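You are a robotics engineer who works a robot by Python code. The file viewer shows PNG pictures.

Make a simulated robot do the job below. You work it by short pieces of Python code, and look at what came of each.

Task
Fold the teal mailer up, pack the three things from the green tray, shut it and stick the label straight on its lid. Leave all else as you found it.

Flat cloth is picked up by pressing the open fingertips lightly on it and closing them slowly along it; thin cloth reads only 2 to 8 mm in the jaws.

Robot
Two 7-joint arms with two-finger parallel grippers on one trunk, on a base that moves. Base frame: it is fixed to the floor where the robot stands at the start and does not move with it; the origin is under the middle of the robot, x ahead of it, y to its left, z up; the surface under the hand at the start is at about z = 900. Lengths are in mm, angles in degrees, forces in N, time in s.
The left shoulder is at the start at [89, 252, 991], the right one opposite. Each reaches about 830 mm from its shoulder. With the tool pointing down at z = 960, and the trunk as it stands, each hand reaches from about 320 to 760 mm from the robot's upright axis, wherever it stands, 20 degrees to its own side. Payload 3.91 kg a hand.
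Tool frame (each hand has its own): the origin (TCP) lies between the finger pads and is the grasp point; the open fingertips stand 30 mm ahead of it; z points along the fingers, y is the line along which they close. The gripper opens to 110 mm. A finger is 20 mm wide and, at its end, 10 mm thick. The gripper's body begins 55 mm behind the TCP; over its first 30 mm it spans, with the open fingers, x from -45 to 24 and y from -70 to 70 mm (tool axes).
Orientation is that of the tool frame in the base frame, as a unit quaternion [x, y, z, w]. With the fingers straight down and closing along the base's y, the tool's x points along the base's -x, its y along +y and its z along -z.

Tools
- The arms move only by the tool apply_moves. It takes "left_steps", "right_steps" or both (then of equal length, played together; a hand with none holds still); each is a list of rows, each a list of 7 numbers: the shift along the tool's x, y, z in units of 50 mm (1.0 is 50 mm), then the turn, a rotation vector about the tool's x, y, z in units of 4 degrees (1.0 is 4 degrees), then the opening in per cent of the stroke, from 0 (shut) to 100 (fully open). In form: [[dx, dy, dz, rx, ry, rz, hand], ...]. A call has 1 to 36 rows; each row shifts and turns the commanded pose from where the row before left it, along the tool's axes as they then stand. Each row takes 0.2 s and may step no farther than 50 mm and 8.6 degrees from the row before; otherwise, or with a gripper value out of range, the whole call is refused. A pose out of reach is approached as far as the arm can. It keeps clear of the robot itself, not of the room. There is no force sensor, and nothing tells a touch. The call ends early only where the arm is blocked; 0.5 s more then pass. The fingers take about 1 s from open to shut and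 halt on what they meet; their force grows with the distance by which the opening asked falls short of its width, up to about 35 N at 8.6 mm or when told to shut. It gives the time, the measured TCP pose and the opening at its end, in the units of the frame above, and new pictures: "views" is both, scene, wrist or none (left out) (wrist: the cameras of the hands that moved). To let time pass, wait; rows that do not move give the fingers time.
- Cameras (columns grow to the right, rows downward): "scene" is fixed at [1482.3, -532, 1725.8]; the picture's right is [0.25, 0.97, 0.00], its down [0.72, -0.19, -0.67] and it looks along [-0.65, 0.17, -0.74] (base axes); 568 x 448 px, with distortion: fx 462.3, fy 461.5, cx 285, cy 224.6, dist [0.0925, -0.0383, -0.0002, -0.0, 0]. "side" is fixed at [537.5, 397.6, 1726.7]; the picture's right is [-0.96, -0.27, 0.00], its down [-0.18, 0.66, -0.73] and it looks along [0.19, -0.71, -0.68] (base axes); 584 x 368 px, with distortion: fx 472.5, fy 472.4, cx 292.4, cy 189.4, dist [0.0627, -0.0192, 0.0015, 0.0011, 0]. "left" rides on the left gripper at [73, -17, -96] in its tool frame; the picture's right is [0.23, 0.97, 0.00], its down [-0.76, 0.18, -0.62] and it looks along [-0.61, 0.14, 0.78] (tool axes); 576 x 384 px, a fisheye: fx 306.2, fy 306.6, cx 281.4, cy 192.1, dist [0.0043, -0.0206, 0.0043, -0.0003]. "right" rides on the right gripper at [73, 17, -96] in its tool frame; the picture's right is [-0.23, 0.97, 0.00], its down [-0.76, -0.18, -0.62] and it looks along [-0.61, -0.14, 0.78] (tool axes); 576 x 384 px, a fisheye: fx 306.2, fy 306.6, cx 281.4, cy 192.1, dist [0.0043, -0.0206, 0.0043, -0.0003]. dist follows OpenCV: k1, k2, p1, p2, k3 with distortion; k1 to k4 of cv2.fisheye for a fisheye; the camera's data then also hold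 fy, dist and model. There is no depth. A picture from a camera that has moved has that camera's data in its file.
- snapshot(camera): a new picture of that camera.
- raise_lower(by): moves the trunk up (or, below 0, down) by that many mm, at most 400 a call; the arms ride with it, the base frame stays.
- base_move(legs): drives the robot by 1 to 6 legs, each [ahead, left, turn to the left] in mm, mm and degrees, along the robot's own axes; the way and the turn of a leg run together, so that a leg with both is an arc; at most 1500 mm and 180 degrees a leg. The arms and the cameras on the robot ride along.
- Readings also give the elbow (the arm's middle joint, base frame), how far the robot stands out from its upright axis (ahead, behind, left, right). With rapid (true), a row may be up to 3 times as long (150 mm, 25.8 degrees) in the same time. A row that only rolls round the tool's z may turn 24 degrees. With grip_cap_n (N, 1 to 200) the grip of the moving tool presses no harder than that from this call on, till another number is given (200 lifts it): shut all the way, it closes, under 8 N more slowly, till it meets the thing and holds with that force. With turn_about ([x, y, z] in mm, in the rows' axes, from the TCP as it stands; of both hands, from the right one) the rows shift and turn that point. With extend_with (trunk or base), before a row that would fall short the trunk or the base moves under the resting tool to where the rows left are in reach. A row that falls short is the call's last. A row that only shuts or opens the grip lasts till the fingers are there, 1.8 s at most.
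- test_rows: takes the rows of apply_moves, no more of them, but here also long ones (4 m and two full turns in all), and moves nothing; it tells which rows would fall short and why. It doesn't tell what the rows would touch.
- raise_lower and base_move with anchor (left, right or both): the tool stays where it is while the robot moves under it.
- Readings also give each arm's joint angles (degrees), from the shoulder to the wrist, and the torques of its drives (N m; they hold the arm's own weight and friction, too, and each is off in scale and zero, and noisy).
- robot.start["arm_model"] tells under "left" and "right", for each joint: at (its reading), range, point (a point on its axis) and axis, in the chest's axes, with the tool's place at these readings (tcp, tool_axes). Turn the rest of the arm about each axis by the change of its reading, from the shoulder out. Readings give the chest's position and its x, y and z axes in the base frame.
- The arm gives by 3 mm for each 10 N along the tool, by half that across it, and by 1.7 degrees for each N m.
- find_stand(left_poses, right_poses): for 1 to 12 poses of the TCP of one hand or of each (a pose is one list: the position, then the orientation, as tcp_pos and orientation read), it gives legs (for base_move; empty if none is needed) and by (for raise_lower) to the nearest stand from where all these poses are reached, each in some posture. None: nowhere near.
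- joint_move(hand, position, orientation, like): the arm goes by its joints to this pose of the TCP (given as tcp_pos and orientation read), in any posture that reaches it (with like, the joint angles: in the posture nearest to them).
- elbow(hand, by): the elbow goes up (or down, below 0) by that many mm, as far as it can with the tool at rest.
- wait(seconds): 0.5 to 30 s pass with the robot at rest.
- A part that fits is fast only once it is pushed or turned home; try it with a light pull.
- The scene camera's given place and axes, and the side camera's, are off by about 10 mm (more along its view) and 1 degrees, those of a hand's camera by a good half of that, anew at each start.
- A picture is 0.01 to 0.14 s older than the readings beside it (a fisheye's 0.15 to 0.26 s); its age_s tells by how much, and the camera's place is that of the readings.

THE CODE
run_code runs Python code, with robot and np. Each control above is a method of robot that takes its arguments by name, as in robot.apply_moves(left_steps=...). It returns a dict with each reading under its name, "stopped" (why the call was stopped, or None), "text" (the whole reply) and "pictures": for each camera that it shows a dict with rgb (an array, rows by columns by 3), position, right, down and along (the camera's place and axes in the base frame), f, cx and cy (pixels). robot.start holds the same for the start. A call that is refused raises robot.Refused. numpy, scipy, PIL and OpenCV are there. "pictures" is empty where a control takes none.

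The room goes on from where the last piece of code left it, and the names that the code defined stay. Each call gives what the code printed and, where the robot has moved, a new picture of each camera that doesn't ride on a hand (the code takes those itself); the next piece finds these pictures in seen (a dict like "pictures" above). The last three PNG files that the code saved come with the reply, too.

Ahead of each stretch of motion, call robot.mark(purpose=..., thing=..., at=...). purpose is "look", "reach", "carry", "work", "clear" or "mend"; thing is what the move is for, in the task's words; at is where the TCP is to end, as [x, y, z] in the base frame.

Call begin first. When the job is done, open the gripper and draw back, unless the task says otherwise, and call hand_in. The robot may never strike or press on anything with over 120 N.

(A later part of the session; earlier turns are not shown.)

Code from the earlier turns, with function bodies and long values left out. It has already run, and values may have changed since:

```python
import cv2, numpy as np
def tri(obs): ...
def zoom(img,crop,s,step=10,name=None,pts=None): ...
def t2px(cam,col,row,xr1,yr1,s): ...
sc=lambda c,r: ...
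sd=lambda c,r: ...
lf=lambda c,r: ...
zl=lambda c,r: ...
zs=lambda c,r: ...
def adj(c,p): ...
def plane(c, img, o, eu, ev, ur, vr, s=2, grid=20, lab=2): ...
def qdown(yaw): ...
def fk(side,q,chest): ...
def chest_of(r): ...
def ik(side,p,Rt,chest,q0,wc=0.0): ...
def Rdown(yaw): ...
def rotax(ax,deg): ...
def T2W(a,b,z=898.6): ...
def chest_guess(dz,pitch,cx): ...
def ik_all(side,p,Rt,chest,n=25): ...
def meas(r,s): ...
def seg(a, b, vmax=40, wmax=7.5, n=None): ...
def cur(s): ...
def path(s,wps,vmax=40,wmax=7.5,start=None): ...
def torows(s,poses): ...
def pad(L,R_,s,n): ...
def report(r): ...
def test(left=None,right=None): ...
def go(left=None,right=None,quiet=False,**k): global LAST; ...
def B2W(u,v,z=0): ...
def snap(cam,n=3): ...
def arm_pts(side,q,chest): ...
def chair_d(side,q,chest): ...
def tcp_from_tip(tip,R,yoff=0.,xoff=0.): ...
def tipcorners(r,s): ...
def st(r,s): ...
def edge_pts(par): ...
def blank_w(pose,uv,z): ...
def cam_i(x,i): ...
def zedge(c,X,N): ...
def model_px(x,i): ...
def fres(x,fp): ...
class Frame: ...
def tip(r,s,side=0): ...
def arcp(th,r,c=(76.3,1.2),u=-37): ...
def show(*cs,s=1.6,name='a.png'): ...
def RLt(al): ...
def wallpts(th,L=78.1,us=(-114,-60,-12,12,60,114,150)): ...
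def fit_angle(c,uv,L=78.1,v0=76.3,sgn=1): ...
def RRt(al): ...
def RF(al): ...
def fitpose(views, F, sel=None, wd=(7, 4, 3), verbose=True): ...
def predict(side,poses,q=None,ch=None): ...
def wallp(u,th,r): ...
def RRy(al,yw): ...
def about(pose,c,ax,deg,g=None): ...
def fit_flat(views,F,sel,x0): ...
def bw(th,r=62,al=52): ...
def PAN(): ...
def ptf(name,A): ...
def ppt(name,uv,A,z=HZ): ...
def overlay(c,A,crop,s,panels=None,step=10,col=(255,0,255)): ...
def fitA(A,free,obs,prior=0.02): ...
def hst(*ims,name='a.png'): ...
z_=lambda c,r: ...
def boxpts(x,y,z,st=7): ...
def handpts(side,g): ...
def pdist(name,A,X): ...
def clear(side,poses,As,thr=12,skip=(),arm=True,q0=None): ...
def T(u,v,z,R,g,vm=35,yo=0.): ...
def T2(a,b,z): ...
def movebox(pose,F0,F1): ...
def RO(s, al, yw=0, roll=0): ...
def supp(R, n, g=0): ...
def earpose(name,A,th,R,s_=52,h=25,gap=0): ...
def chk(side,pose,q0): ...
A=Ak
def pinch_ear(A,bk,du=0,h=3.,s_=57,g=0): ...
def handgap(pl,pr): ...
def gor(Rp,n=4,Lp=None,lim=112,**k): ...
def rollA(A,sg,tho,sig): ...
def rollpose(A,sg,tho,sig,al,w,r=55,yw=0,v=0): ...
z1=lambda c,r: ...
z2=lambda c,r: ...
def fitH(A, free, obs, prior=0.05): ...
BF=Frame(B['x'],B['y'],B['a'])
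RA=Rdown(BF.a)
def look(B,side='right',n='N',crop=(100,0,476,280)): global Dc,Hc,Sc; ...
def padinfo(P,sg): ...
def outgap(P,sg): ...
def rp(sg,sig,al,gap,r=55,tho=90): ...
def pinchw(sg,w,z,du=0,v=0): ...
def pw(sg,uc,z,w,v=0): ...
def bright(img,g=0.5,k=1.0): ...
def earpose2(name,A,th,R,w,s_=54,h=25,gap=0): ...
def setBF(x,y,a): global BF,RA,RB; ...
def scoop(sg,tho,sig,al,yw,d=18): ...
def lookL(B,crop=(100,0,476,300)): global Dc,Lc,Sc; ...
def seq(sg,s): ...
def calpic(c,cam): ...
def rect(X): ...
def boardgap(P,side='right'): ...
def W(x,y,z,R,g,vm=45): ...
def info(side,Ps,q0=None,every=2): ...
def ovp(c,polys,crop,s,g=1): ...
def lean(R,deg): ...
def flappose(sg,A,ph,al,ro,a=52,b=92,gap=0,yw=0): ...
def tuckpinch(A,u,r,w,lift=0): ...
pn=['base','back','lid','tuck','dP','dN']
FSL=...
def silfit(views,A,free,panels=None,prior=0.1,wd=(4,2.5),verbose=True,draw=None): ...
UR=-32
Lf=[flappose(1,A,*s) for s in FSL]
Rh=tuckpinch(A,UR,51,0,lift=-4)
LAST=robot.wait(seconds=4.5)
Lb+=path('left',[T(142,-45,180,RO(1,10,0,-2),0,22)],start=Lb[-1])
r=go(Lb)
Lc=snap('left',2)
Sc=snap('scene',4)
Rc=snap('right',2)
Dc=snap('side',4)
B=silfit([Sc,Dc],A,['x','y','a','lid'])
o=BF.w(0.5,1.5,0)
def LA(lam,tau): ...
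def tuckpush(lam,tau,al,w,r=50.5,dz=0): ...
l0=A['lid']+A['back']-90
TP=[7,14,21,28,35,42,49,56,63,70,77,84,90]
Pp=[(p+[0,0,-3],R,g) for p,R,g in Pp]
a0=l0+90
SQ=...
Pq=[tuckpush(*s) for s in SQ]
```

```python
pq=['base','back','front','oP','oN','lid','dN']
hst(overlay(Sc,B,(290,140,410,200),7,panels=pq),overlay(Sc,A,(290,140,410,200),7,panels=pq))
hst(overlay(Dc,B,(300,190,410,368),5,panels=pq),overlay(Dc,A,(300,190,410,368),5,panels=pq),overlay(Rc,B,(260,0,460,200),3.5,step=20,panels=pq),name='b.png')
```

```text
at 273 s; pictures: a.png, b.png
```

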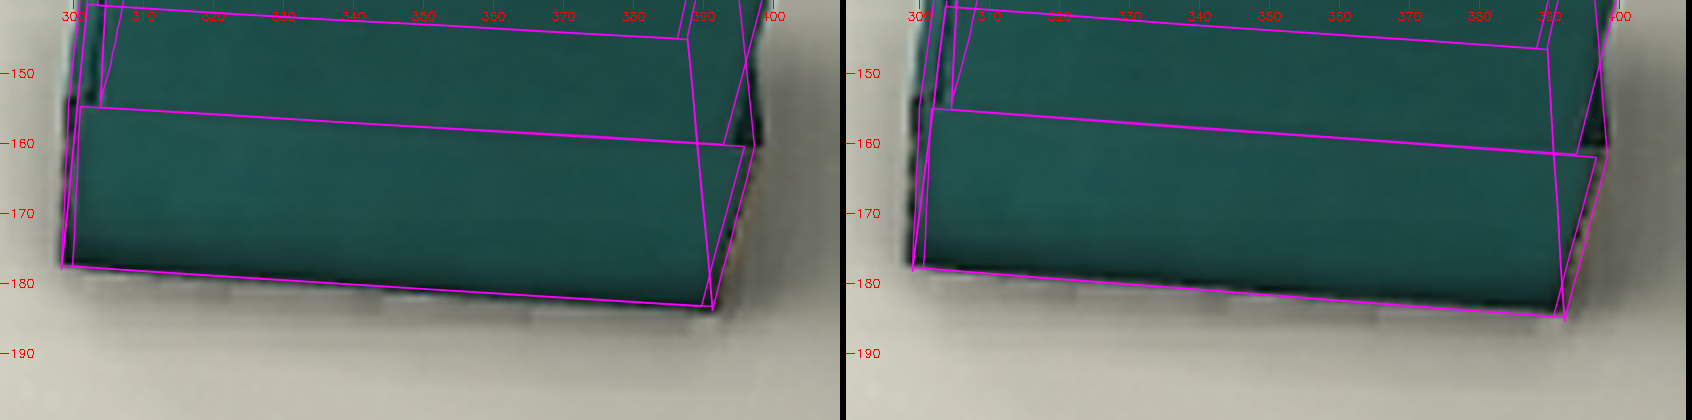

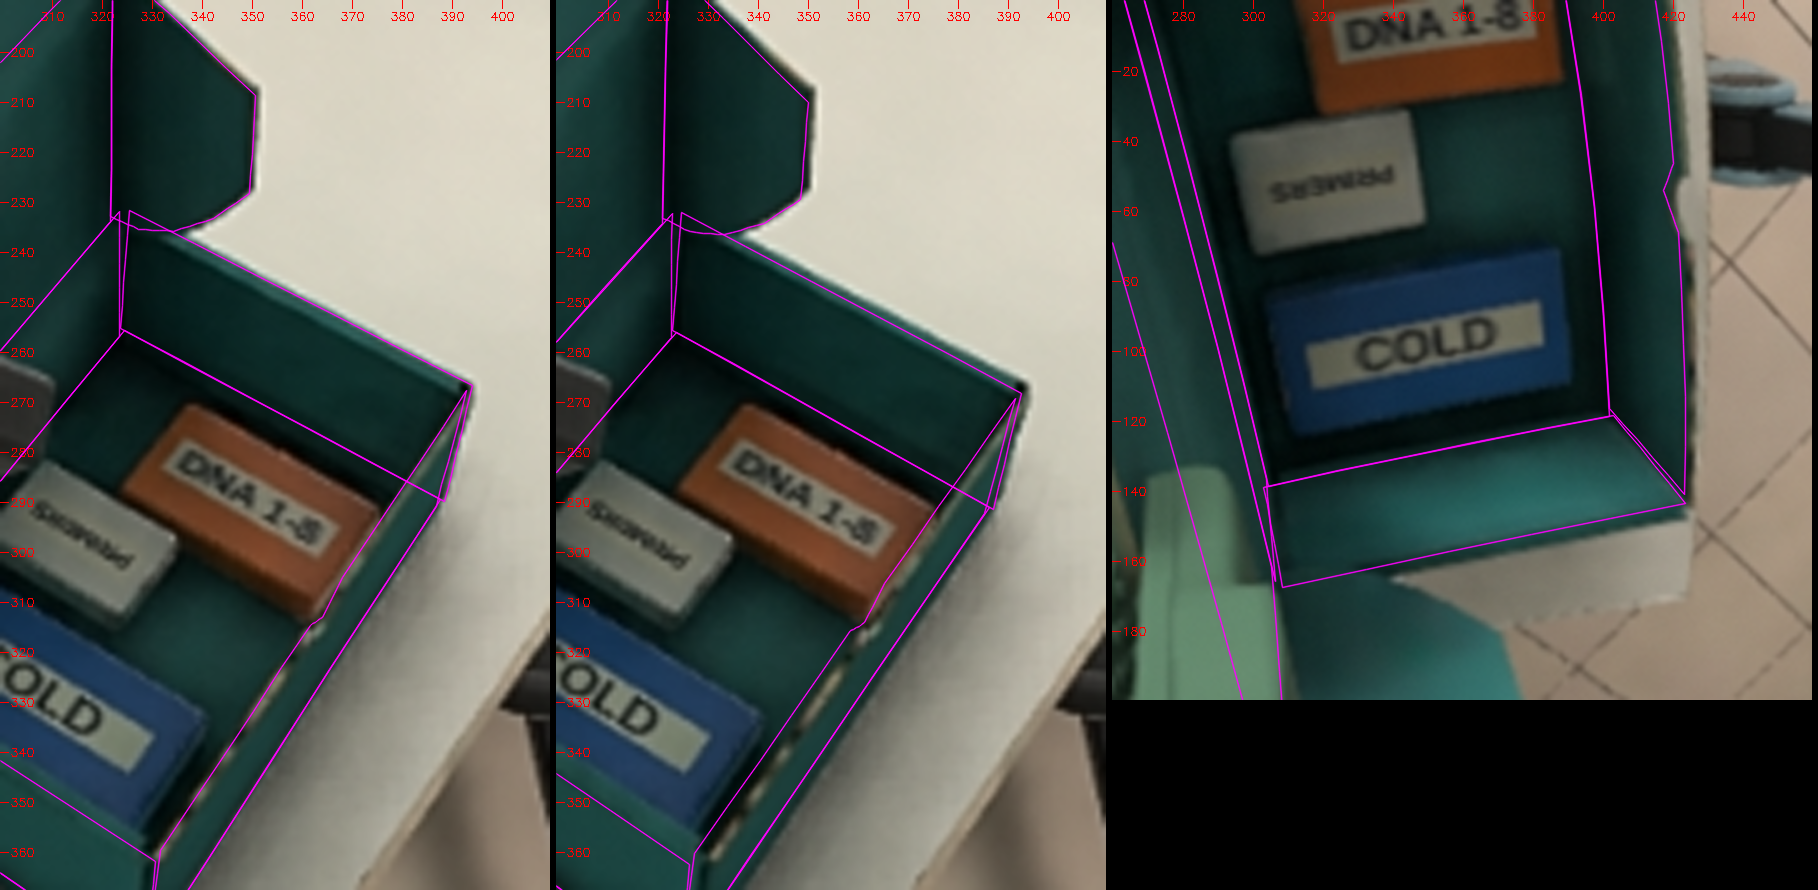

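```python
setBF(B['x'],B['y'],B['a']); tb=BF.b(tip(LAST,'right')); UR=float(tb[0]); print(np.round(tb,1))
l0=-2.8; print(np.round(BF.b(ppt('tuck',[(UR,-356.5)],LA(l0,1.5))[0]),1))
TP=[8,15,22,29,36,43,50,57,64,71,78,85,91]
Pp=[tuckpinch(LA(l0,t),UR,50.5,0) for t in TP]; Pp=[(p+[0,0,-3],R,g) for p,R,g in Pp]
robot.mark(purpose='work',thing='teal mailer: fold the tuck flap',at=[float(a) for a in Pp[-1][0]])
r=go(None,Pp); print(np.round(BF.b(tip(r,'right')),1),r['right_joint torques'])
def lookall(Bm,fit=('x','y','a','lid','tuck')):
    global Sc,Dc,Rc,Lc
    Sc=snap('scene',4); Dc=snap('side',4); Rc=snap('right',1); Lc=snap('left',1); pq=['base','back','front','lid','tuck','dP','dN','sP','sN']
    if fit: Bm=silfit([Sc,Dc],Bm,list(fit))
    hst(overlay(Sc,Bm,(270,60,440,200),5,panels=pq),overlay(Dc,Bm,(220,160,410,368),3.6,panels=pq))
    hst(overlay(Rc,Bm,(0,0,576,330),1.5,step=0,panels=pq),overlay(Lc,Bm,(0,0,576,330),1.5,step=0,panels=pq),name='b.png')
    return Bm
B=lookall(LA(l0,91))
```

```text
[-30.8 -88.9 281. ]
[-30.8 -89.  280.9]
left at [ 709.3   -4.6 1110.1] err [-1.5  1.1  0.3] [-0.  -0.1 -0.2] open 0.0 q [ 124.   41.  -92.   96.  -75.   86. -122.]
right at [ 608.5 -160.4 1131.6] err [-0.8  0.3  1.4] [-0.  -0.5  0.3] open 2.0 q [ 135.    5. -122.  126.   18. -105.   40.]
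[-30.6 -36.6 230.6] [13.58, 2.18, 5.1, -1.54, -0.15, -0.43, -0.05]
{'x': 627.3, 'y': -135.6, 'a': 71.1, 'lid': 5.7, 'tuck': 86.7} [323, 131] rms px 0.95
at 276 s; pictures: scene, side, a.png, b.png
```

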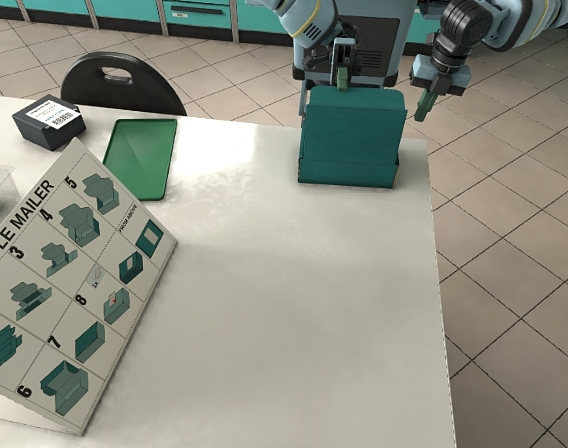

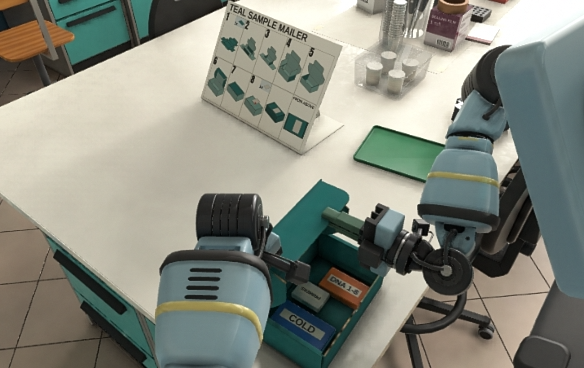

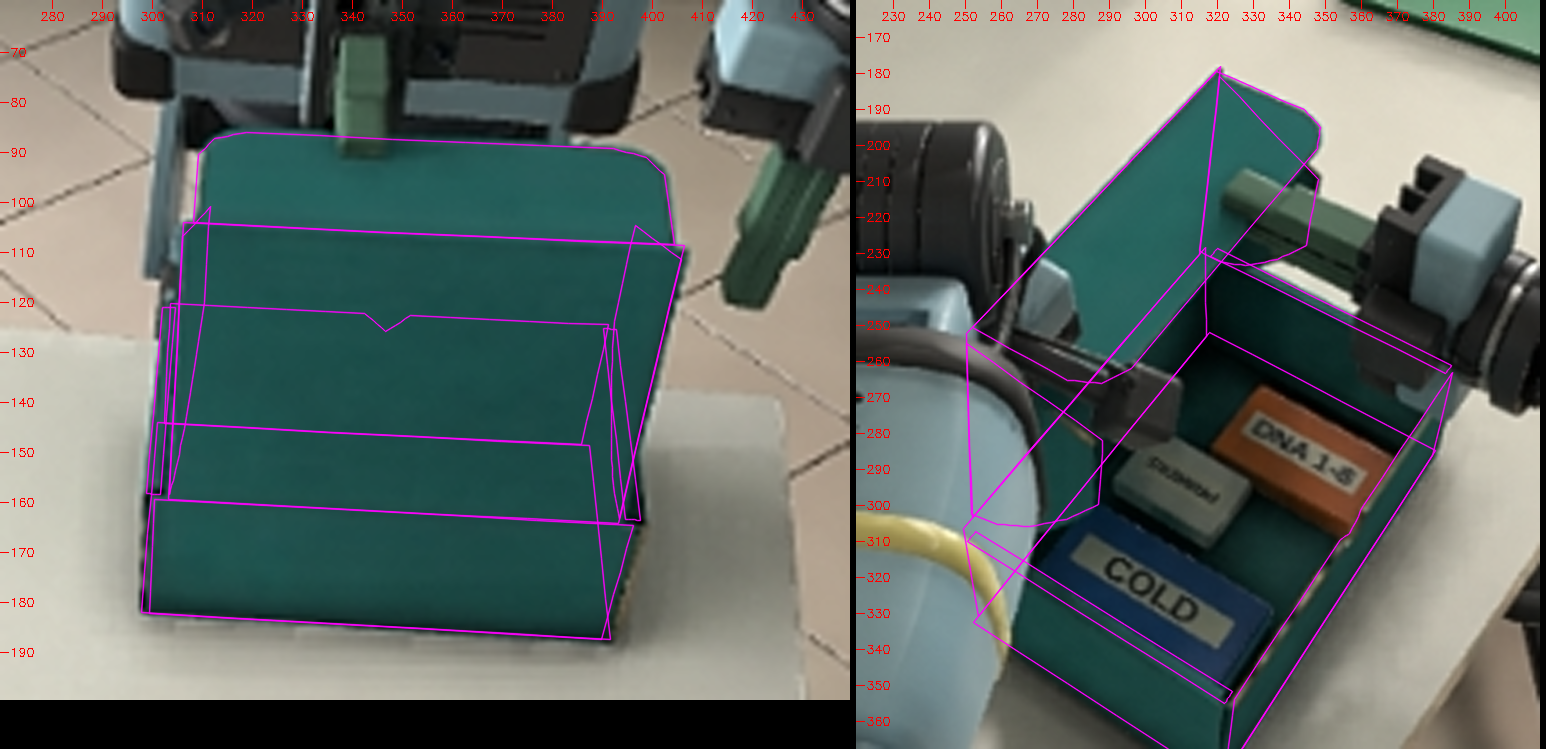

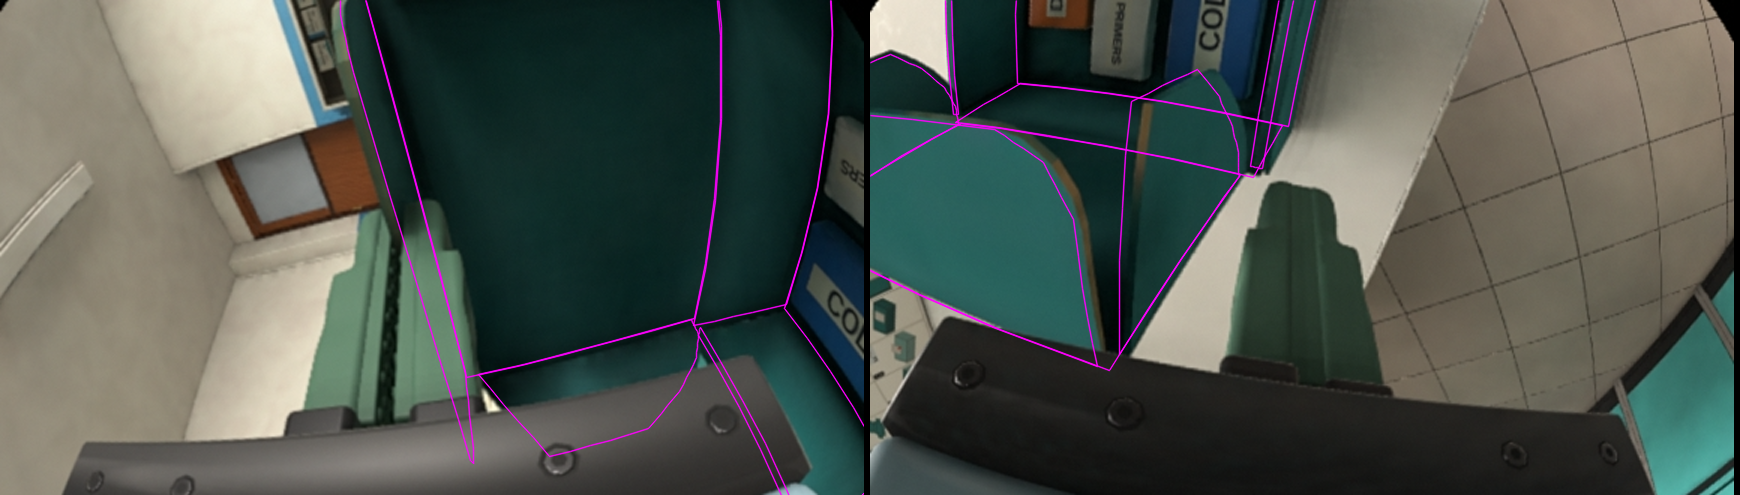

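```python
setBF(B['x'],B['y'],B['a']); tb=BF.b(tip(LAST,'right')); UR=float(tb[0]); print(np.round(tb,1)); l0=2.7
print(np.round(BF.b(ppt('tuck',[(UR,-356.5)],LA(l0,86.7))[0]),1))
def lidpush(lam,b,u,al,ro,depth=0,tau=108):
    Bm=LA(lam,tau); Rm,_=ptf('lid',Bm); n=-Rm[:,2]; X=ppt('lid',[(u,-156-b)],Bm,z=0)[0]; R=RO(1,al,0,ro)
    sx=np.sign(R[:,0]@n); sy=np.sign(R[:,1]@n) if abs(R[:,1]@n)>0.03 else 0
    c=X+R[:,0]*sx*9.5+R[:,1]*sy*9.0-n*depth
    return (tcp_from_tip(c,R),R,0)
UL=8
La=path('left',[T(145,-112,172,RO(1,12,0,14),0,36),T(70,-122,140,RO(1,12,0,22),0,40),lidpush(l0,50,UL,12,22,depth=-12)+(36,),lidpush(l0,50,UL,12,22,depth=-1)+(12,)])
a0=88.5
SQ=[(l0,90,a0,10),(l0,93,a0,20),(l0,96,a0-2,30),(l0+1,99,a0-6,40),(l0+2,101,a0-13,46),(l0+4,103,a0-20,46),(l0+6,105,a0-27,46),(l0+8,106,a0-34,46),(l0+10,107,a0-41,46),(l0+13,108,a0-48,46),(l0+17,108,a0-55,46),(l0+21,109,a0-61,46),(l0+26,109,a0-66,46),(34,110,20,46),(39,110,19,46),(44,110,18,46),(49,110,18,46)]
Pq=[tuckpush(*s) for s in SQ]
Lq=[lidpush(s[0],50,UL,12,22-(s[0]-l0)*0.24,depth=min(3,-1+(s[0]-l0)*0.1)) for s in SQ]
print('La'); clear('left',La,LA(l0,87),thr=9); info('left',La+Lq,every=4)
print('Lq'); clear('left',Lq,[LA(s[0],s[1]) for s in SQ],thr=9,skip=[('f','lid')],q0=predict('left',La)[-1])
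print('R'); clear('right',Pq,[LA(s[0],s[1]) for s in SQ],thr=9,skip=[('f','tuck')]); info('right',Pq,every=4)
print([handgap(a,b) for a,b in zip(Lq,Pq)])
```

```text
[-29.7 -20.2 230.6]
[-29.7 -23.  231. ]
La
9 [('f+', 'lid', 1), ('f-', 'lid', 1)]
0 [ 123   36  -93   84  -71   90 -128] margin 25 
4 [ 117   10  -94   35  -64  104 -146] margin 11 
8 [ 114   -8  -94   15  -64  106 -148] margin 9 
12 [ 114   -1  -92   32  -63  102 -139] margin 13 
16 [ 114    3  -92   40  -63   99 -135] margin 16 
20 [ 115    8  -92   51  -64   95 -130] margin 20 
24 [ 115   13  -93   65  -67   88 -124] margin 27 
26 [ 116   15  -94   70  -69   85 -121] margin 30 
Lq
R
0 [ 134    5 -123  126   18 -104   40] margin 11 chair 358 board 483
4 [ 133    8 -118  127   28  -97   36] margin 17 chair 353 board 477
8 [ 135   15 -105  123   60  -83   20] margin 21 chair 347 board 492
12 [133  17 -98 115  86 -81   5] margin 29 chair 341 board 501
16 [ 129   16 -100  118   86  -80    9] margin 26 chair 335 board 507
[46, 48, 49, 52, 53, 56, 58, 57, 56, 55, 54, 47, 40, 36, 34, 34, 35]
at 276 s; pictures: none, as the robot has not moved
```

```python
l0=3.2; UL=20
La=path('left',[T(145,-110,170,RO(1,18,0,14),0,36),T(75,-116,140,RO(1,25,0,21),0,40),lidpush(l0,50,UL,25,21,depth=-12)+(36,),lidpush(l0,50,UL,25,21,depth=-1.5)+(12,)])
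SQ=[(l0,89,a0,10),(l0,92,a0,20),(l0,95,a0-2,30),(l0+1,98,a0-6,40),(l0+2,101,a0-13,46),(l0+4,103,a0-20,46),(l0+6,105,a0-27,46),(l0+8,106,a0-34,46),(l0+10,107,a0-41,46),(l0+13,108,a0-48,46),(l0+17,108,a0-55,46),(l0+21,109,a0-61,46),(l0+26,109,a0-66,46),(34,110,20,46),(39,110,19,46),(44,110,18,46),(49,110,18,46)]
Pq=[tuckpush(*s,r=52) for s in SQ]
def Lside(lam,dp=None): return lidpush(lam,50,UL,25-(lam-l0)*0.15,21-(lam-l0)*0.22,depth=min(3,-1+(lam-l0)*0.1) if dp is None else dp)
Lq=[Lside(s[0]) for s in SQ]
print('La'); clear('left',La,LA(l0,87),thr=9); info('left',La+Lq,every=4)
print('Lq'); clear('left',Lq,[LA(s[0],s[1]) for s in SQ],thr=9,skip=[('f','lid')],q0=predict('left',La)[-1])
print([handgap(a,b) for a,b in zip(Lq,Pq)])
robot.mark(purpose='reach',thing='teal mailer: back of the lid',at=[float(a) for a in La[-1][0]])
r=go(La); print(np.round(BF.b(tip(r,'left')),1))
B=lookall(LA(l0,86.5))
```

```text
La
7 [('f+', 'lid', 1), ('f-', 'lid', 3)]
0 [ 122   37  -92   85  -70   88 -129] margin 27 
4 [ 113   16  -89   42  -58   97 -143] margin 18 
8 [ 112   13  -89   50  -57   90 -134] margin 25 
12 [ 112   14  -89   51  -58   90 -134] margin 25 
16 [ 113   16  -90   57  -59   88 -131] margin 27 
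20 [ 114   18  -91   66  -62   84 -127] margin 31 
24 [ 115   21  -93   75  -66   80 -123] margin 35 
Lq
[68, 69, 70, 72, 73, 75, 77, 76, 74, 72, 65, 58, 51, 47, 45, 44, 45]
left at [ 729.4 -143.5 1057.7] err [-0.8  1.3  1.2] [ 0.1 -0.2 -0.2] open 0.0 q [ 111.   13.  -86.   50.  -60.   91. -134.]
right at [ 608.4 -160.7 1131.4] err [-0.9  0.   1.2] [-0.1 -0.4  0.3] open 2.0 q [ 135.    5. -122.  126.   18. -105.   40.]
[ 13.  -89.5 131.9]
{'x': 627.2, 'y': -136.5, 'a': 71.0, 'lid': 5.7, 'tuck': 89.6} [280, 139] rms px 0.96
at 278 s; pictures: scene, side, a.png, b.png
```

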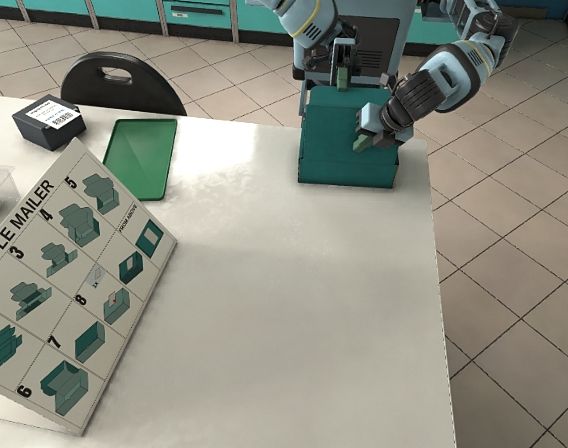

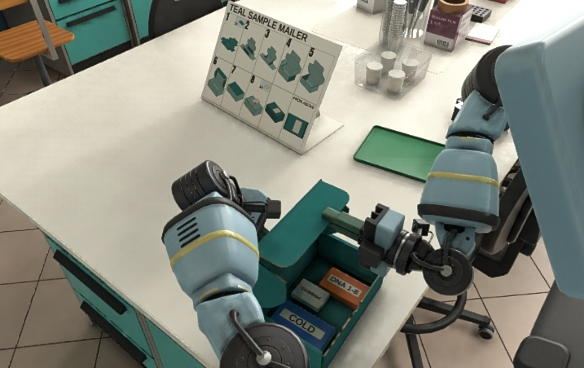

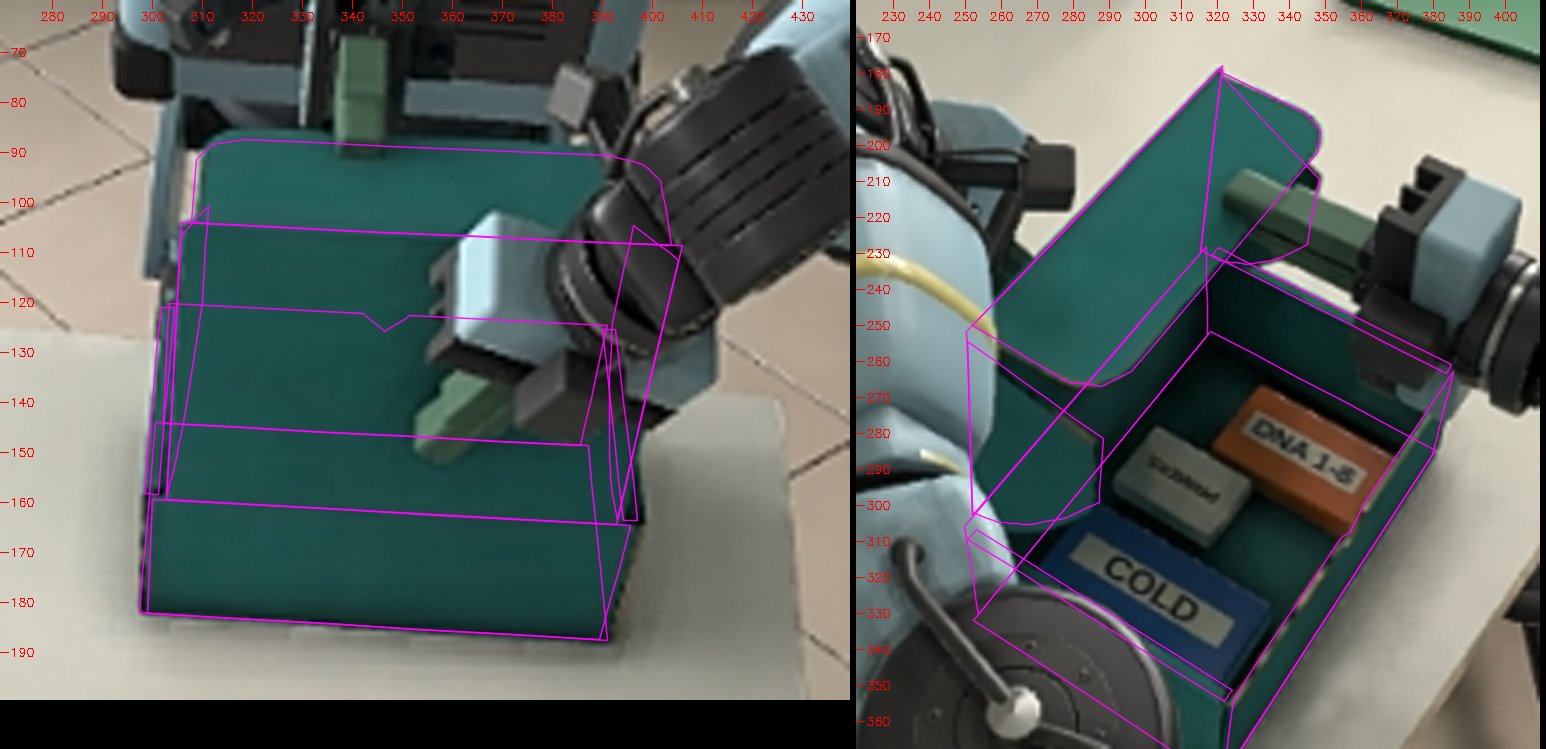

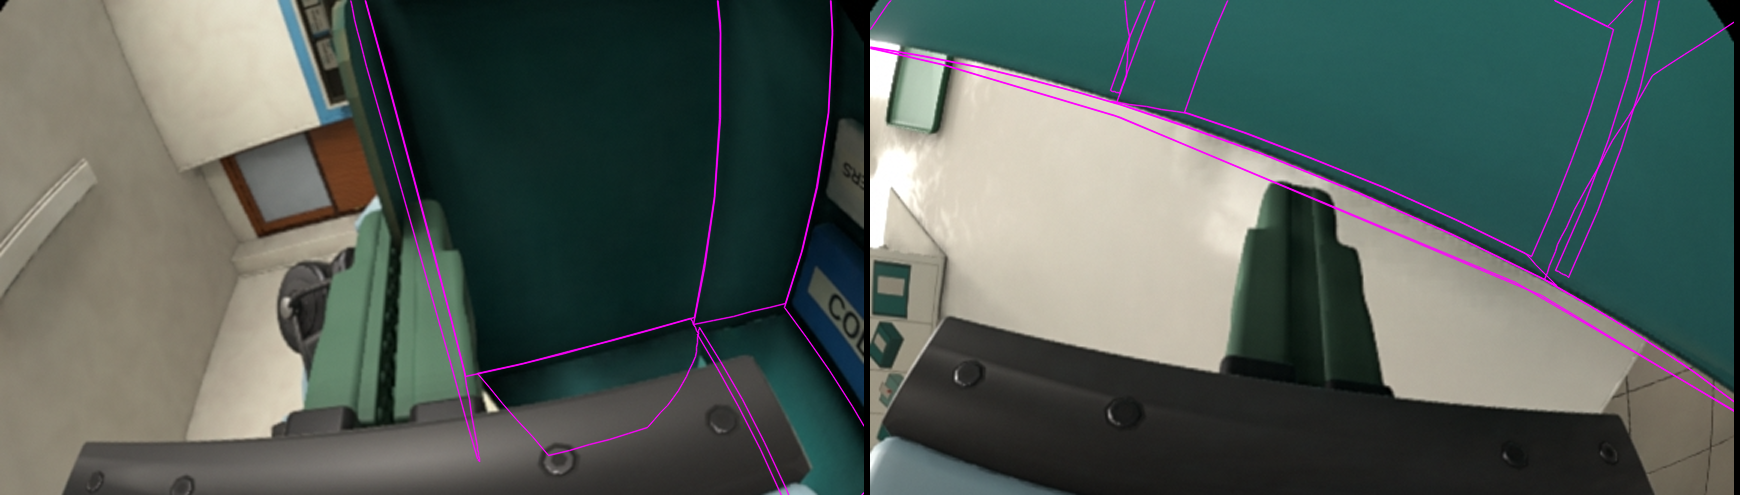

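```python
B=silfit([Sc,Dc],LA(l0,87),['x','y','a','back','lid','tuck'])
A.update(back=89.5); l0=2.4
print(np.round(BF.b(tip(LAST,'right')),1),np.round(BF.b(ppt('tuck',[(UR,-356.5)],LA(l0,87))[0]),1))
SQ=[(l0,90,a0,10),(l0,93,a0,20),(l0,96,a0-2,30),(l0+1,99,a0-6,40),(l0+2,102,a0-13,46),(l0+4,104,a0-20,46),(l0+6,106,a0-27,46),(l0+8,107,a0-34,46),(l0+10,108,a0-41,46),(l0+13,109,a0-48,46),(l0+17,110,a0-55,46),(l0+21,110,a0-61,46),(l0+26,111,a0-66,46),(34,111,20,46),(39,111,19,46),(44,112,18,46),(49,112,18,46)]
Pq=[tuckpush(*s,r=51) for s in SQ]; Lq=[Lside(s[0]) for s in SQ]
robot.mark(purpose='work',thing='teal mailer: bring the lid down with the tuck flap folded',at=[float(a) for a in Pq[-1][0]])
r=go(Lq,Pq); print(np.round(BF.b(tip(r,'left')),1),np.round(BF.b(tip(r,'right',-1)),1))
B=lookall(LA(49,110))
```

```text
{'x': 627.2, 'y': -136.6, 'a': 70.9, 'back': 77.8, 'lid': 19.3, 'tuck': 82.2} [278, 138] rms px 0.94
[-30.  -20.2 230.4] [-29.7 -20.3 231.1]
left at [ 683.2 -132.  1043.8] err [-1.2  1.2  2.4] [-0.  -0.1  0.1] open 0.0 q [ 116.   22.  -93.   77.  -67.   80. -121.]
right at [ 528.8 -133.9 1060.2] err [-2.6  0.3  0.9] [ 0.4 -0.  -0. ] open 45.6 q [129.  17. -98. 119.  86. -82.  10.]
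[ 12.2 -46.5 115.5] [-30.1  62.8 138.4]
{'x': 627.0, 'y': -136.1, 'a': 71.8, 'lid': 48.3, 'tuck': 107.8} [300, 103] rms px 0.91
at 282 s; pictures: scene, side, a.png, b.png
```

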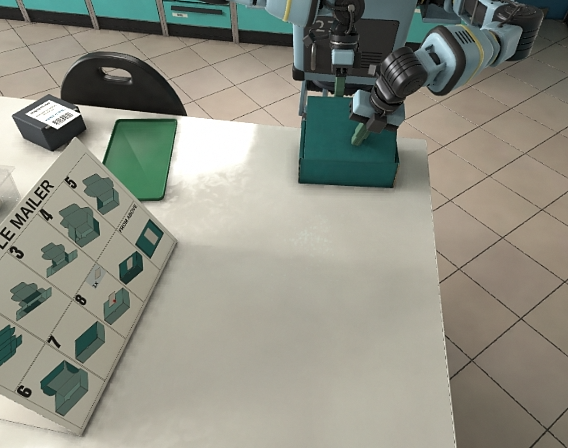

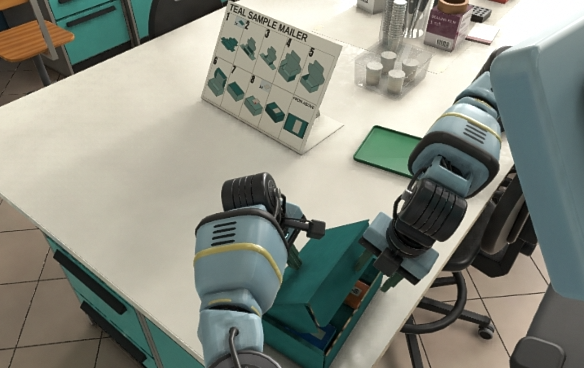

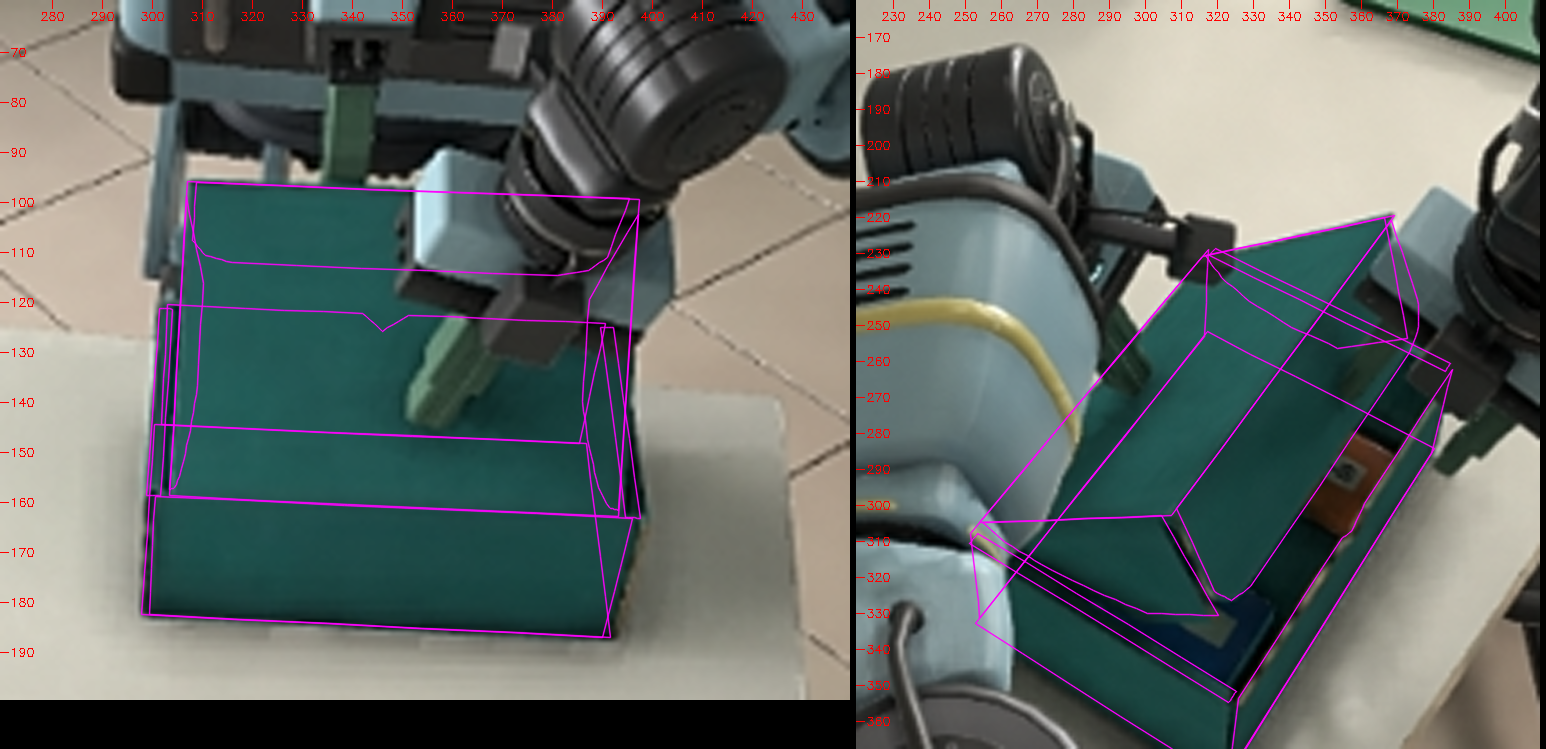

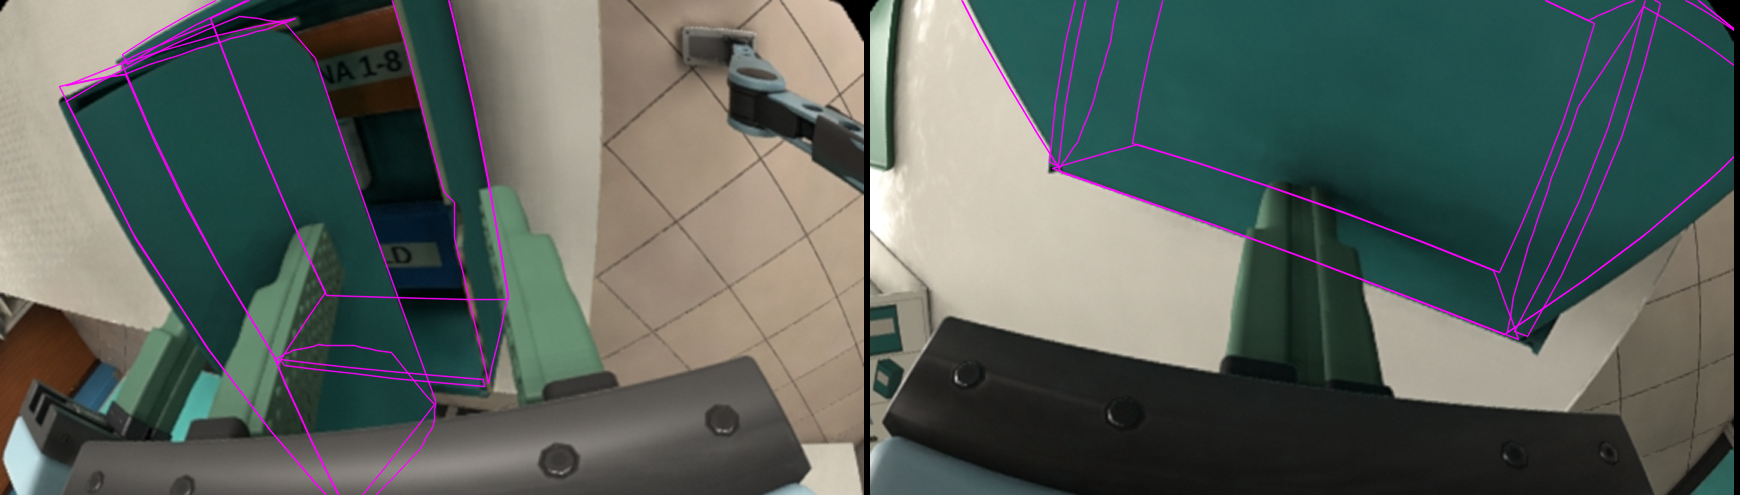

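```python
setBF(627.1,-136.0,71.4)
SQ=[(53,112,18,46),(57,112.5,18,46),(61,113,18,46)]
Pq=[tuckpush(*s,r=51) for s in SQ]; Lq=[Lside(s[0]) for s in SQ]
robot.mark(purpose='work',thing='teal mailer: tuck the flap inside the front wall',at=[float(a) for a in Pq[-1][0]])
r=go(Lq,Pq); print(np.round(BF.b(tip(r,'left')),1),np.round(BF.b(tip(r,'right',-1)),1))
B=lookall(LA(60,108),fit=('x','y','a','lid'))
hst(zoom(bright(Rc['rgb'],.6),(150,0,400,290),3,20),zoom(bright(Dc['rgb'],.6),(280,230,400,368),6.3))
```

```text
left at [ 677.2 -130.7 1036.8] err [-0.   1.4  3.6] [0.1 0.  0.1] open 0.0 q [ 116.   22.  -94.   81.  -70.   78. -118.]
right at [ 520.  -132.9 1031.3] err [-2.7 -0.7 -0.1] [0.2 0.3 0.3] open 45.5 q [ 127.   16. -101.  121.   83.  -80.   12.]
[ 12.6 -41.7 108. ] [-31.   71.7 109.3]
{'x': 628.6, 'y': -136.9, 'a': 72.5, 'lid': 60.7} [351, 85] rms px 0.99
at 283 s; pictures: scene, side, b.png, a.png
```

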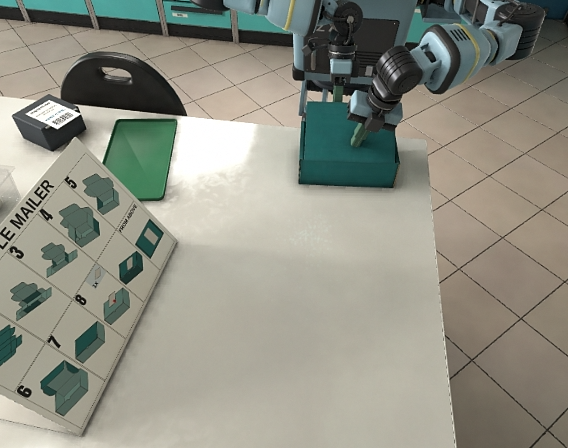

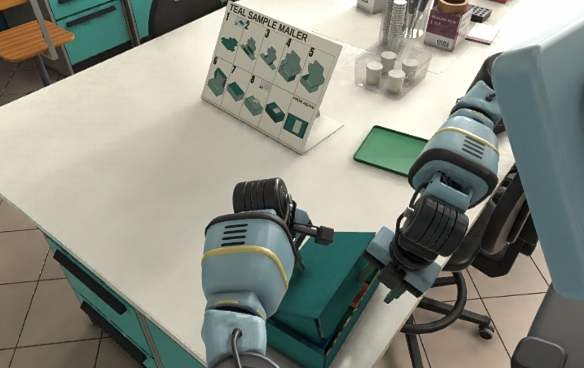

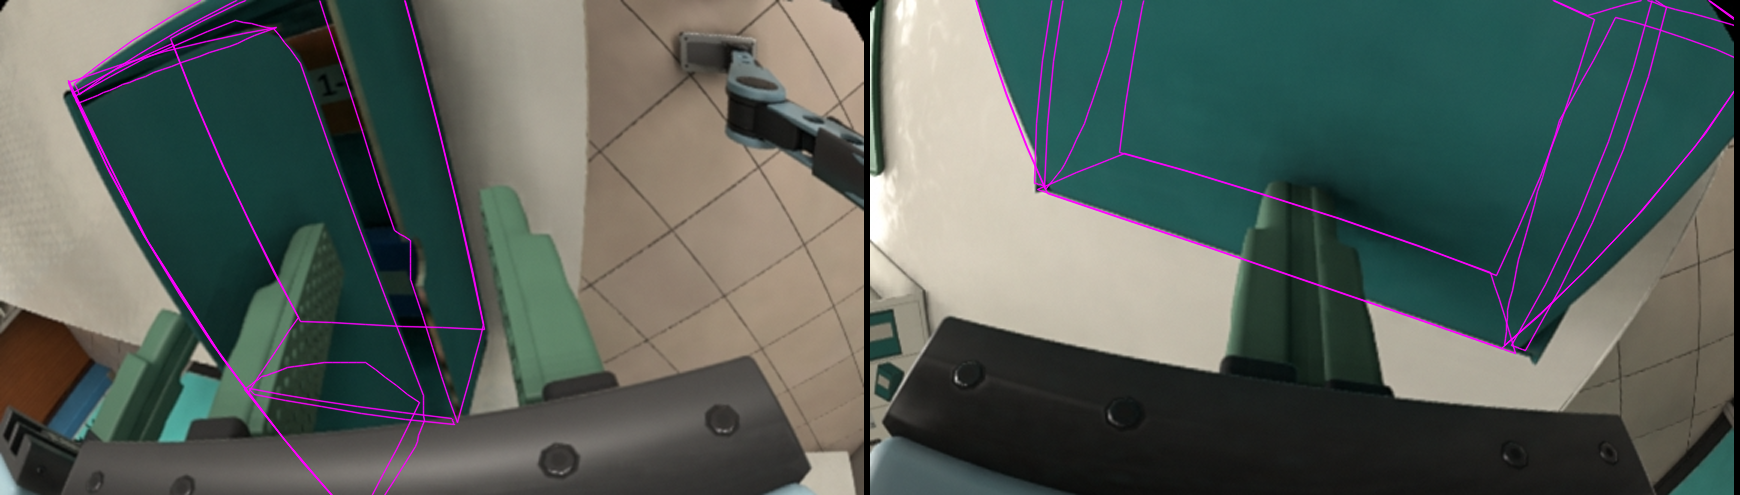

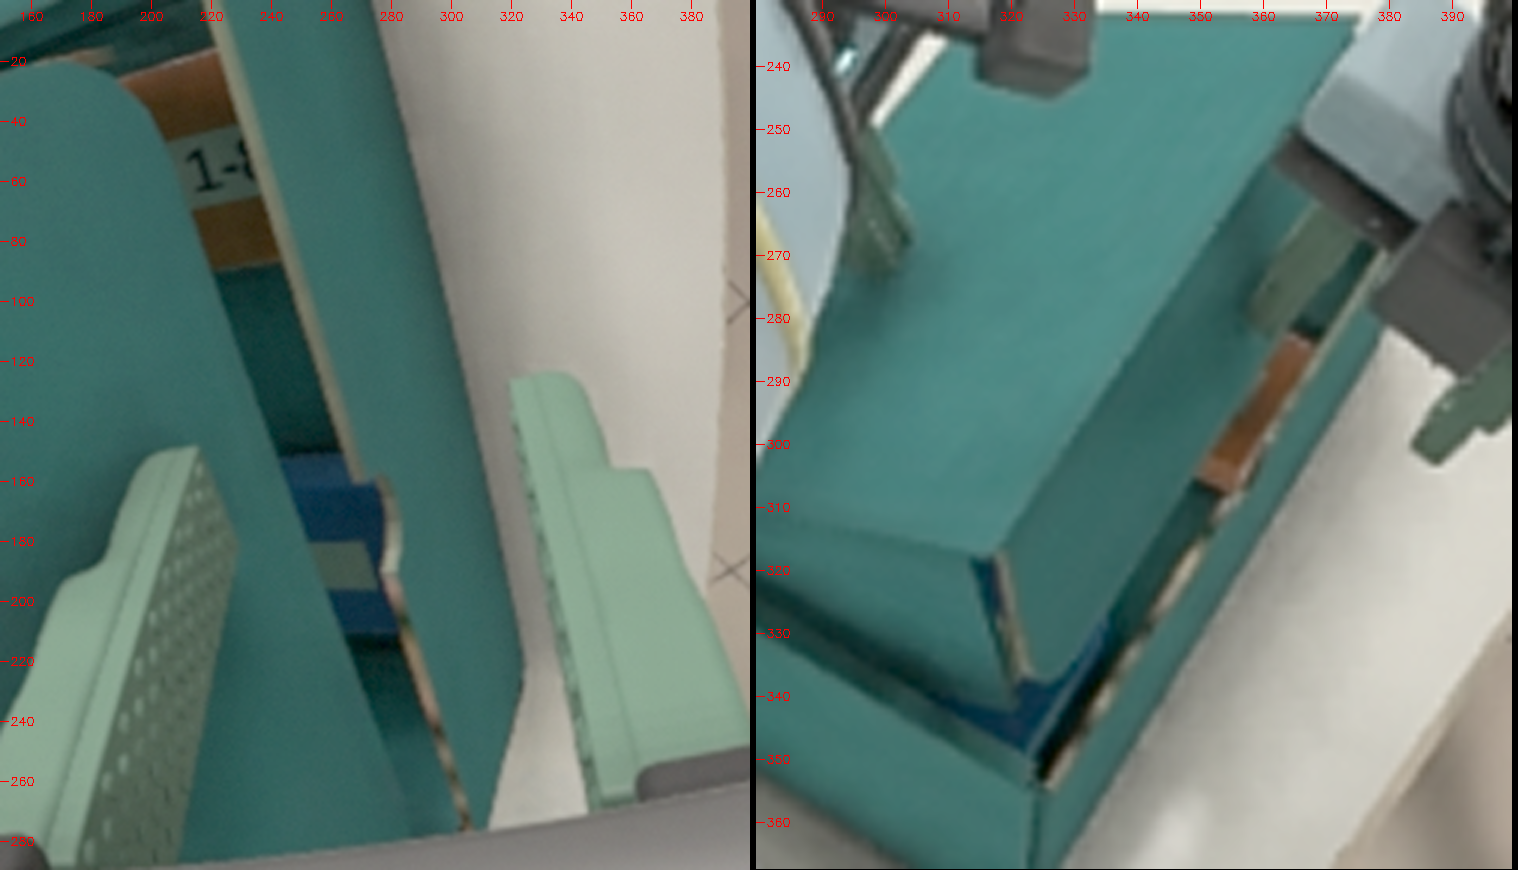

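```python
setBF(627.8,-136.4,71.9)
SQ=[(65,112,18,46),(69,110,18,46)]
Pq=[tuckpush(*s,r=51) for s in SQ]; Lq=[Lside(s[0],dp=4) for s in SQ]
e=Pq[-1]; Rv=rotax(BF.u,-8)@RA
Pq+=[(e[0]+BF.v*9+[0,0,3],e[1],46),(e[0]+BF.v*17+[0,0,16],e[1],40),T(-30,98,122,rotax(BF.u,-14)@RA,20)[:3],T(-28,82,128,rotax(BF.u,-10)@RA,0)[:3],T(-25,66,122,Rv,0)[:3],T(-24,58,108,Rv,0)[:3]]
lams=[71,74,78,81,84,86]
Lq+=[Lside(l,dp=5) for l in lams]
print([handgap(a,b) for a,b in zip(Lq,Pq)]); clear('right',Pq[2:],[LA(l,100) for l in lams],thr=5)
robot.mark(purpose='work',thing='teal mailer: shut the lid',at=[float(a) for a in Pq[-1][0]])
r=go(Lq,Pq); print(np.round(BF.b(tip(r,'left')),1),np.round(BF.b(tip(r,'right')),1))
B=lookall(LA(85,93),fit=('x','y','a','lid'))
```

```text
[41, 42, 46, 47, 22, 11, 6, 3]
0 [('f-', 'tuck', 3)]
left at [ 668.1 -129.2 1012.5] err [-1.2  2.2  1.1] [0.2 0.3 0.1] open 0.0 q [ 116.   22.  -97.   86.  -77.   75. -113.]
right at [ 562.  -139.2 1038.5] err [0.8 0.7 0.5] [ 0.1 -0.1  0.3] open 0.0 q [124.  15. -99. 106.  93. -81.  -4.]
[ 13.  -34.6  82.9] [-23.   57.5 108.5]
{'x': 629.9, 'y': -137.5, 'a': 73.0, 'lid': 87.9} [325, 68] rms px 0.92
at 285 s; pictures: scene, side, a.png, b.png
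```

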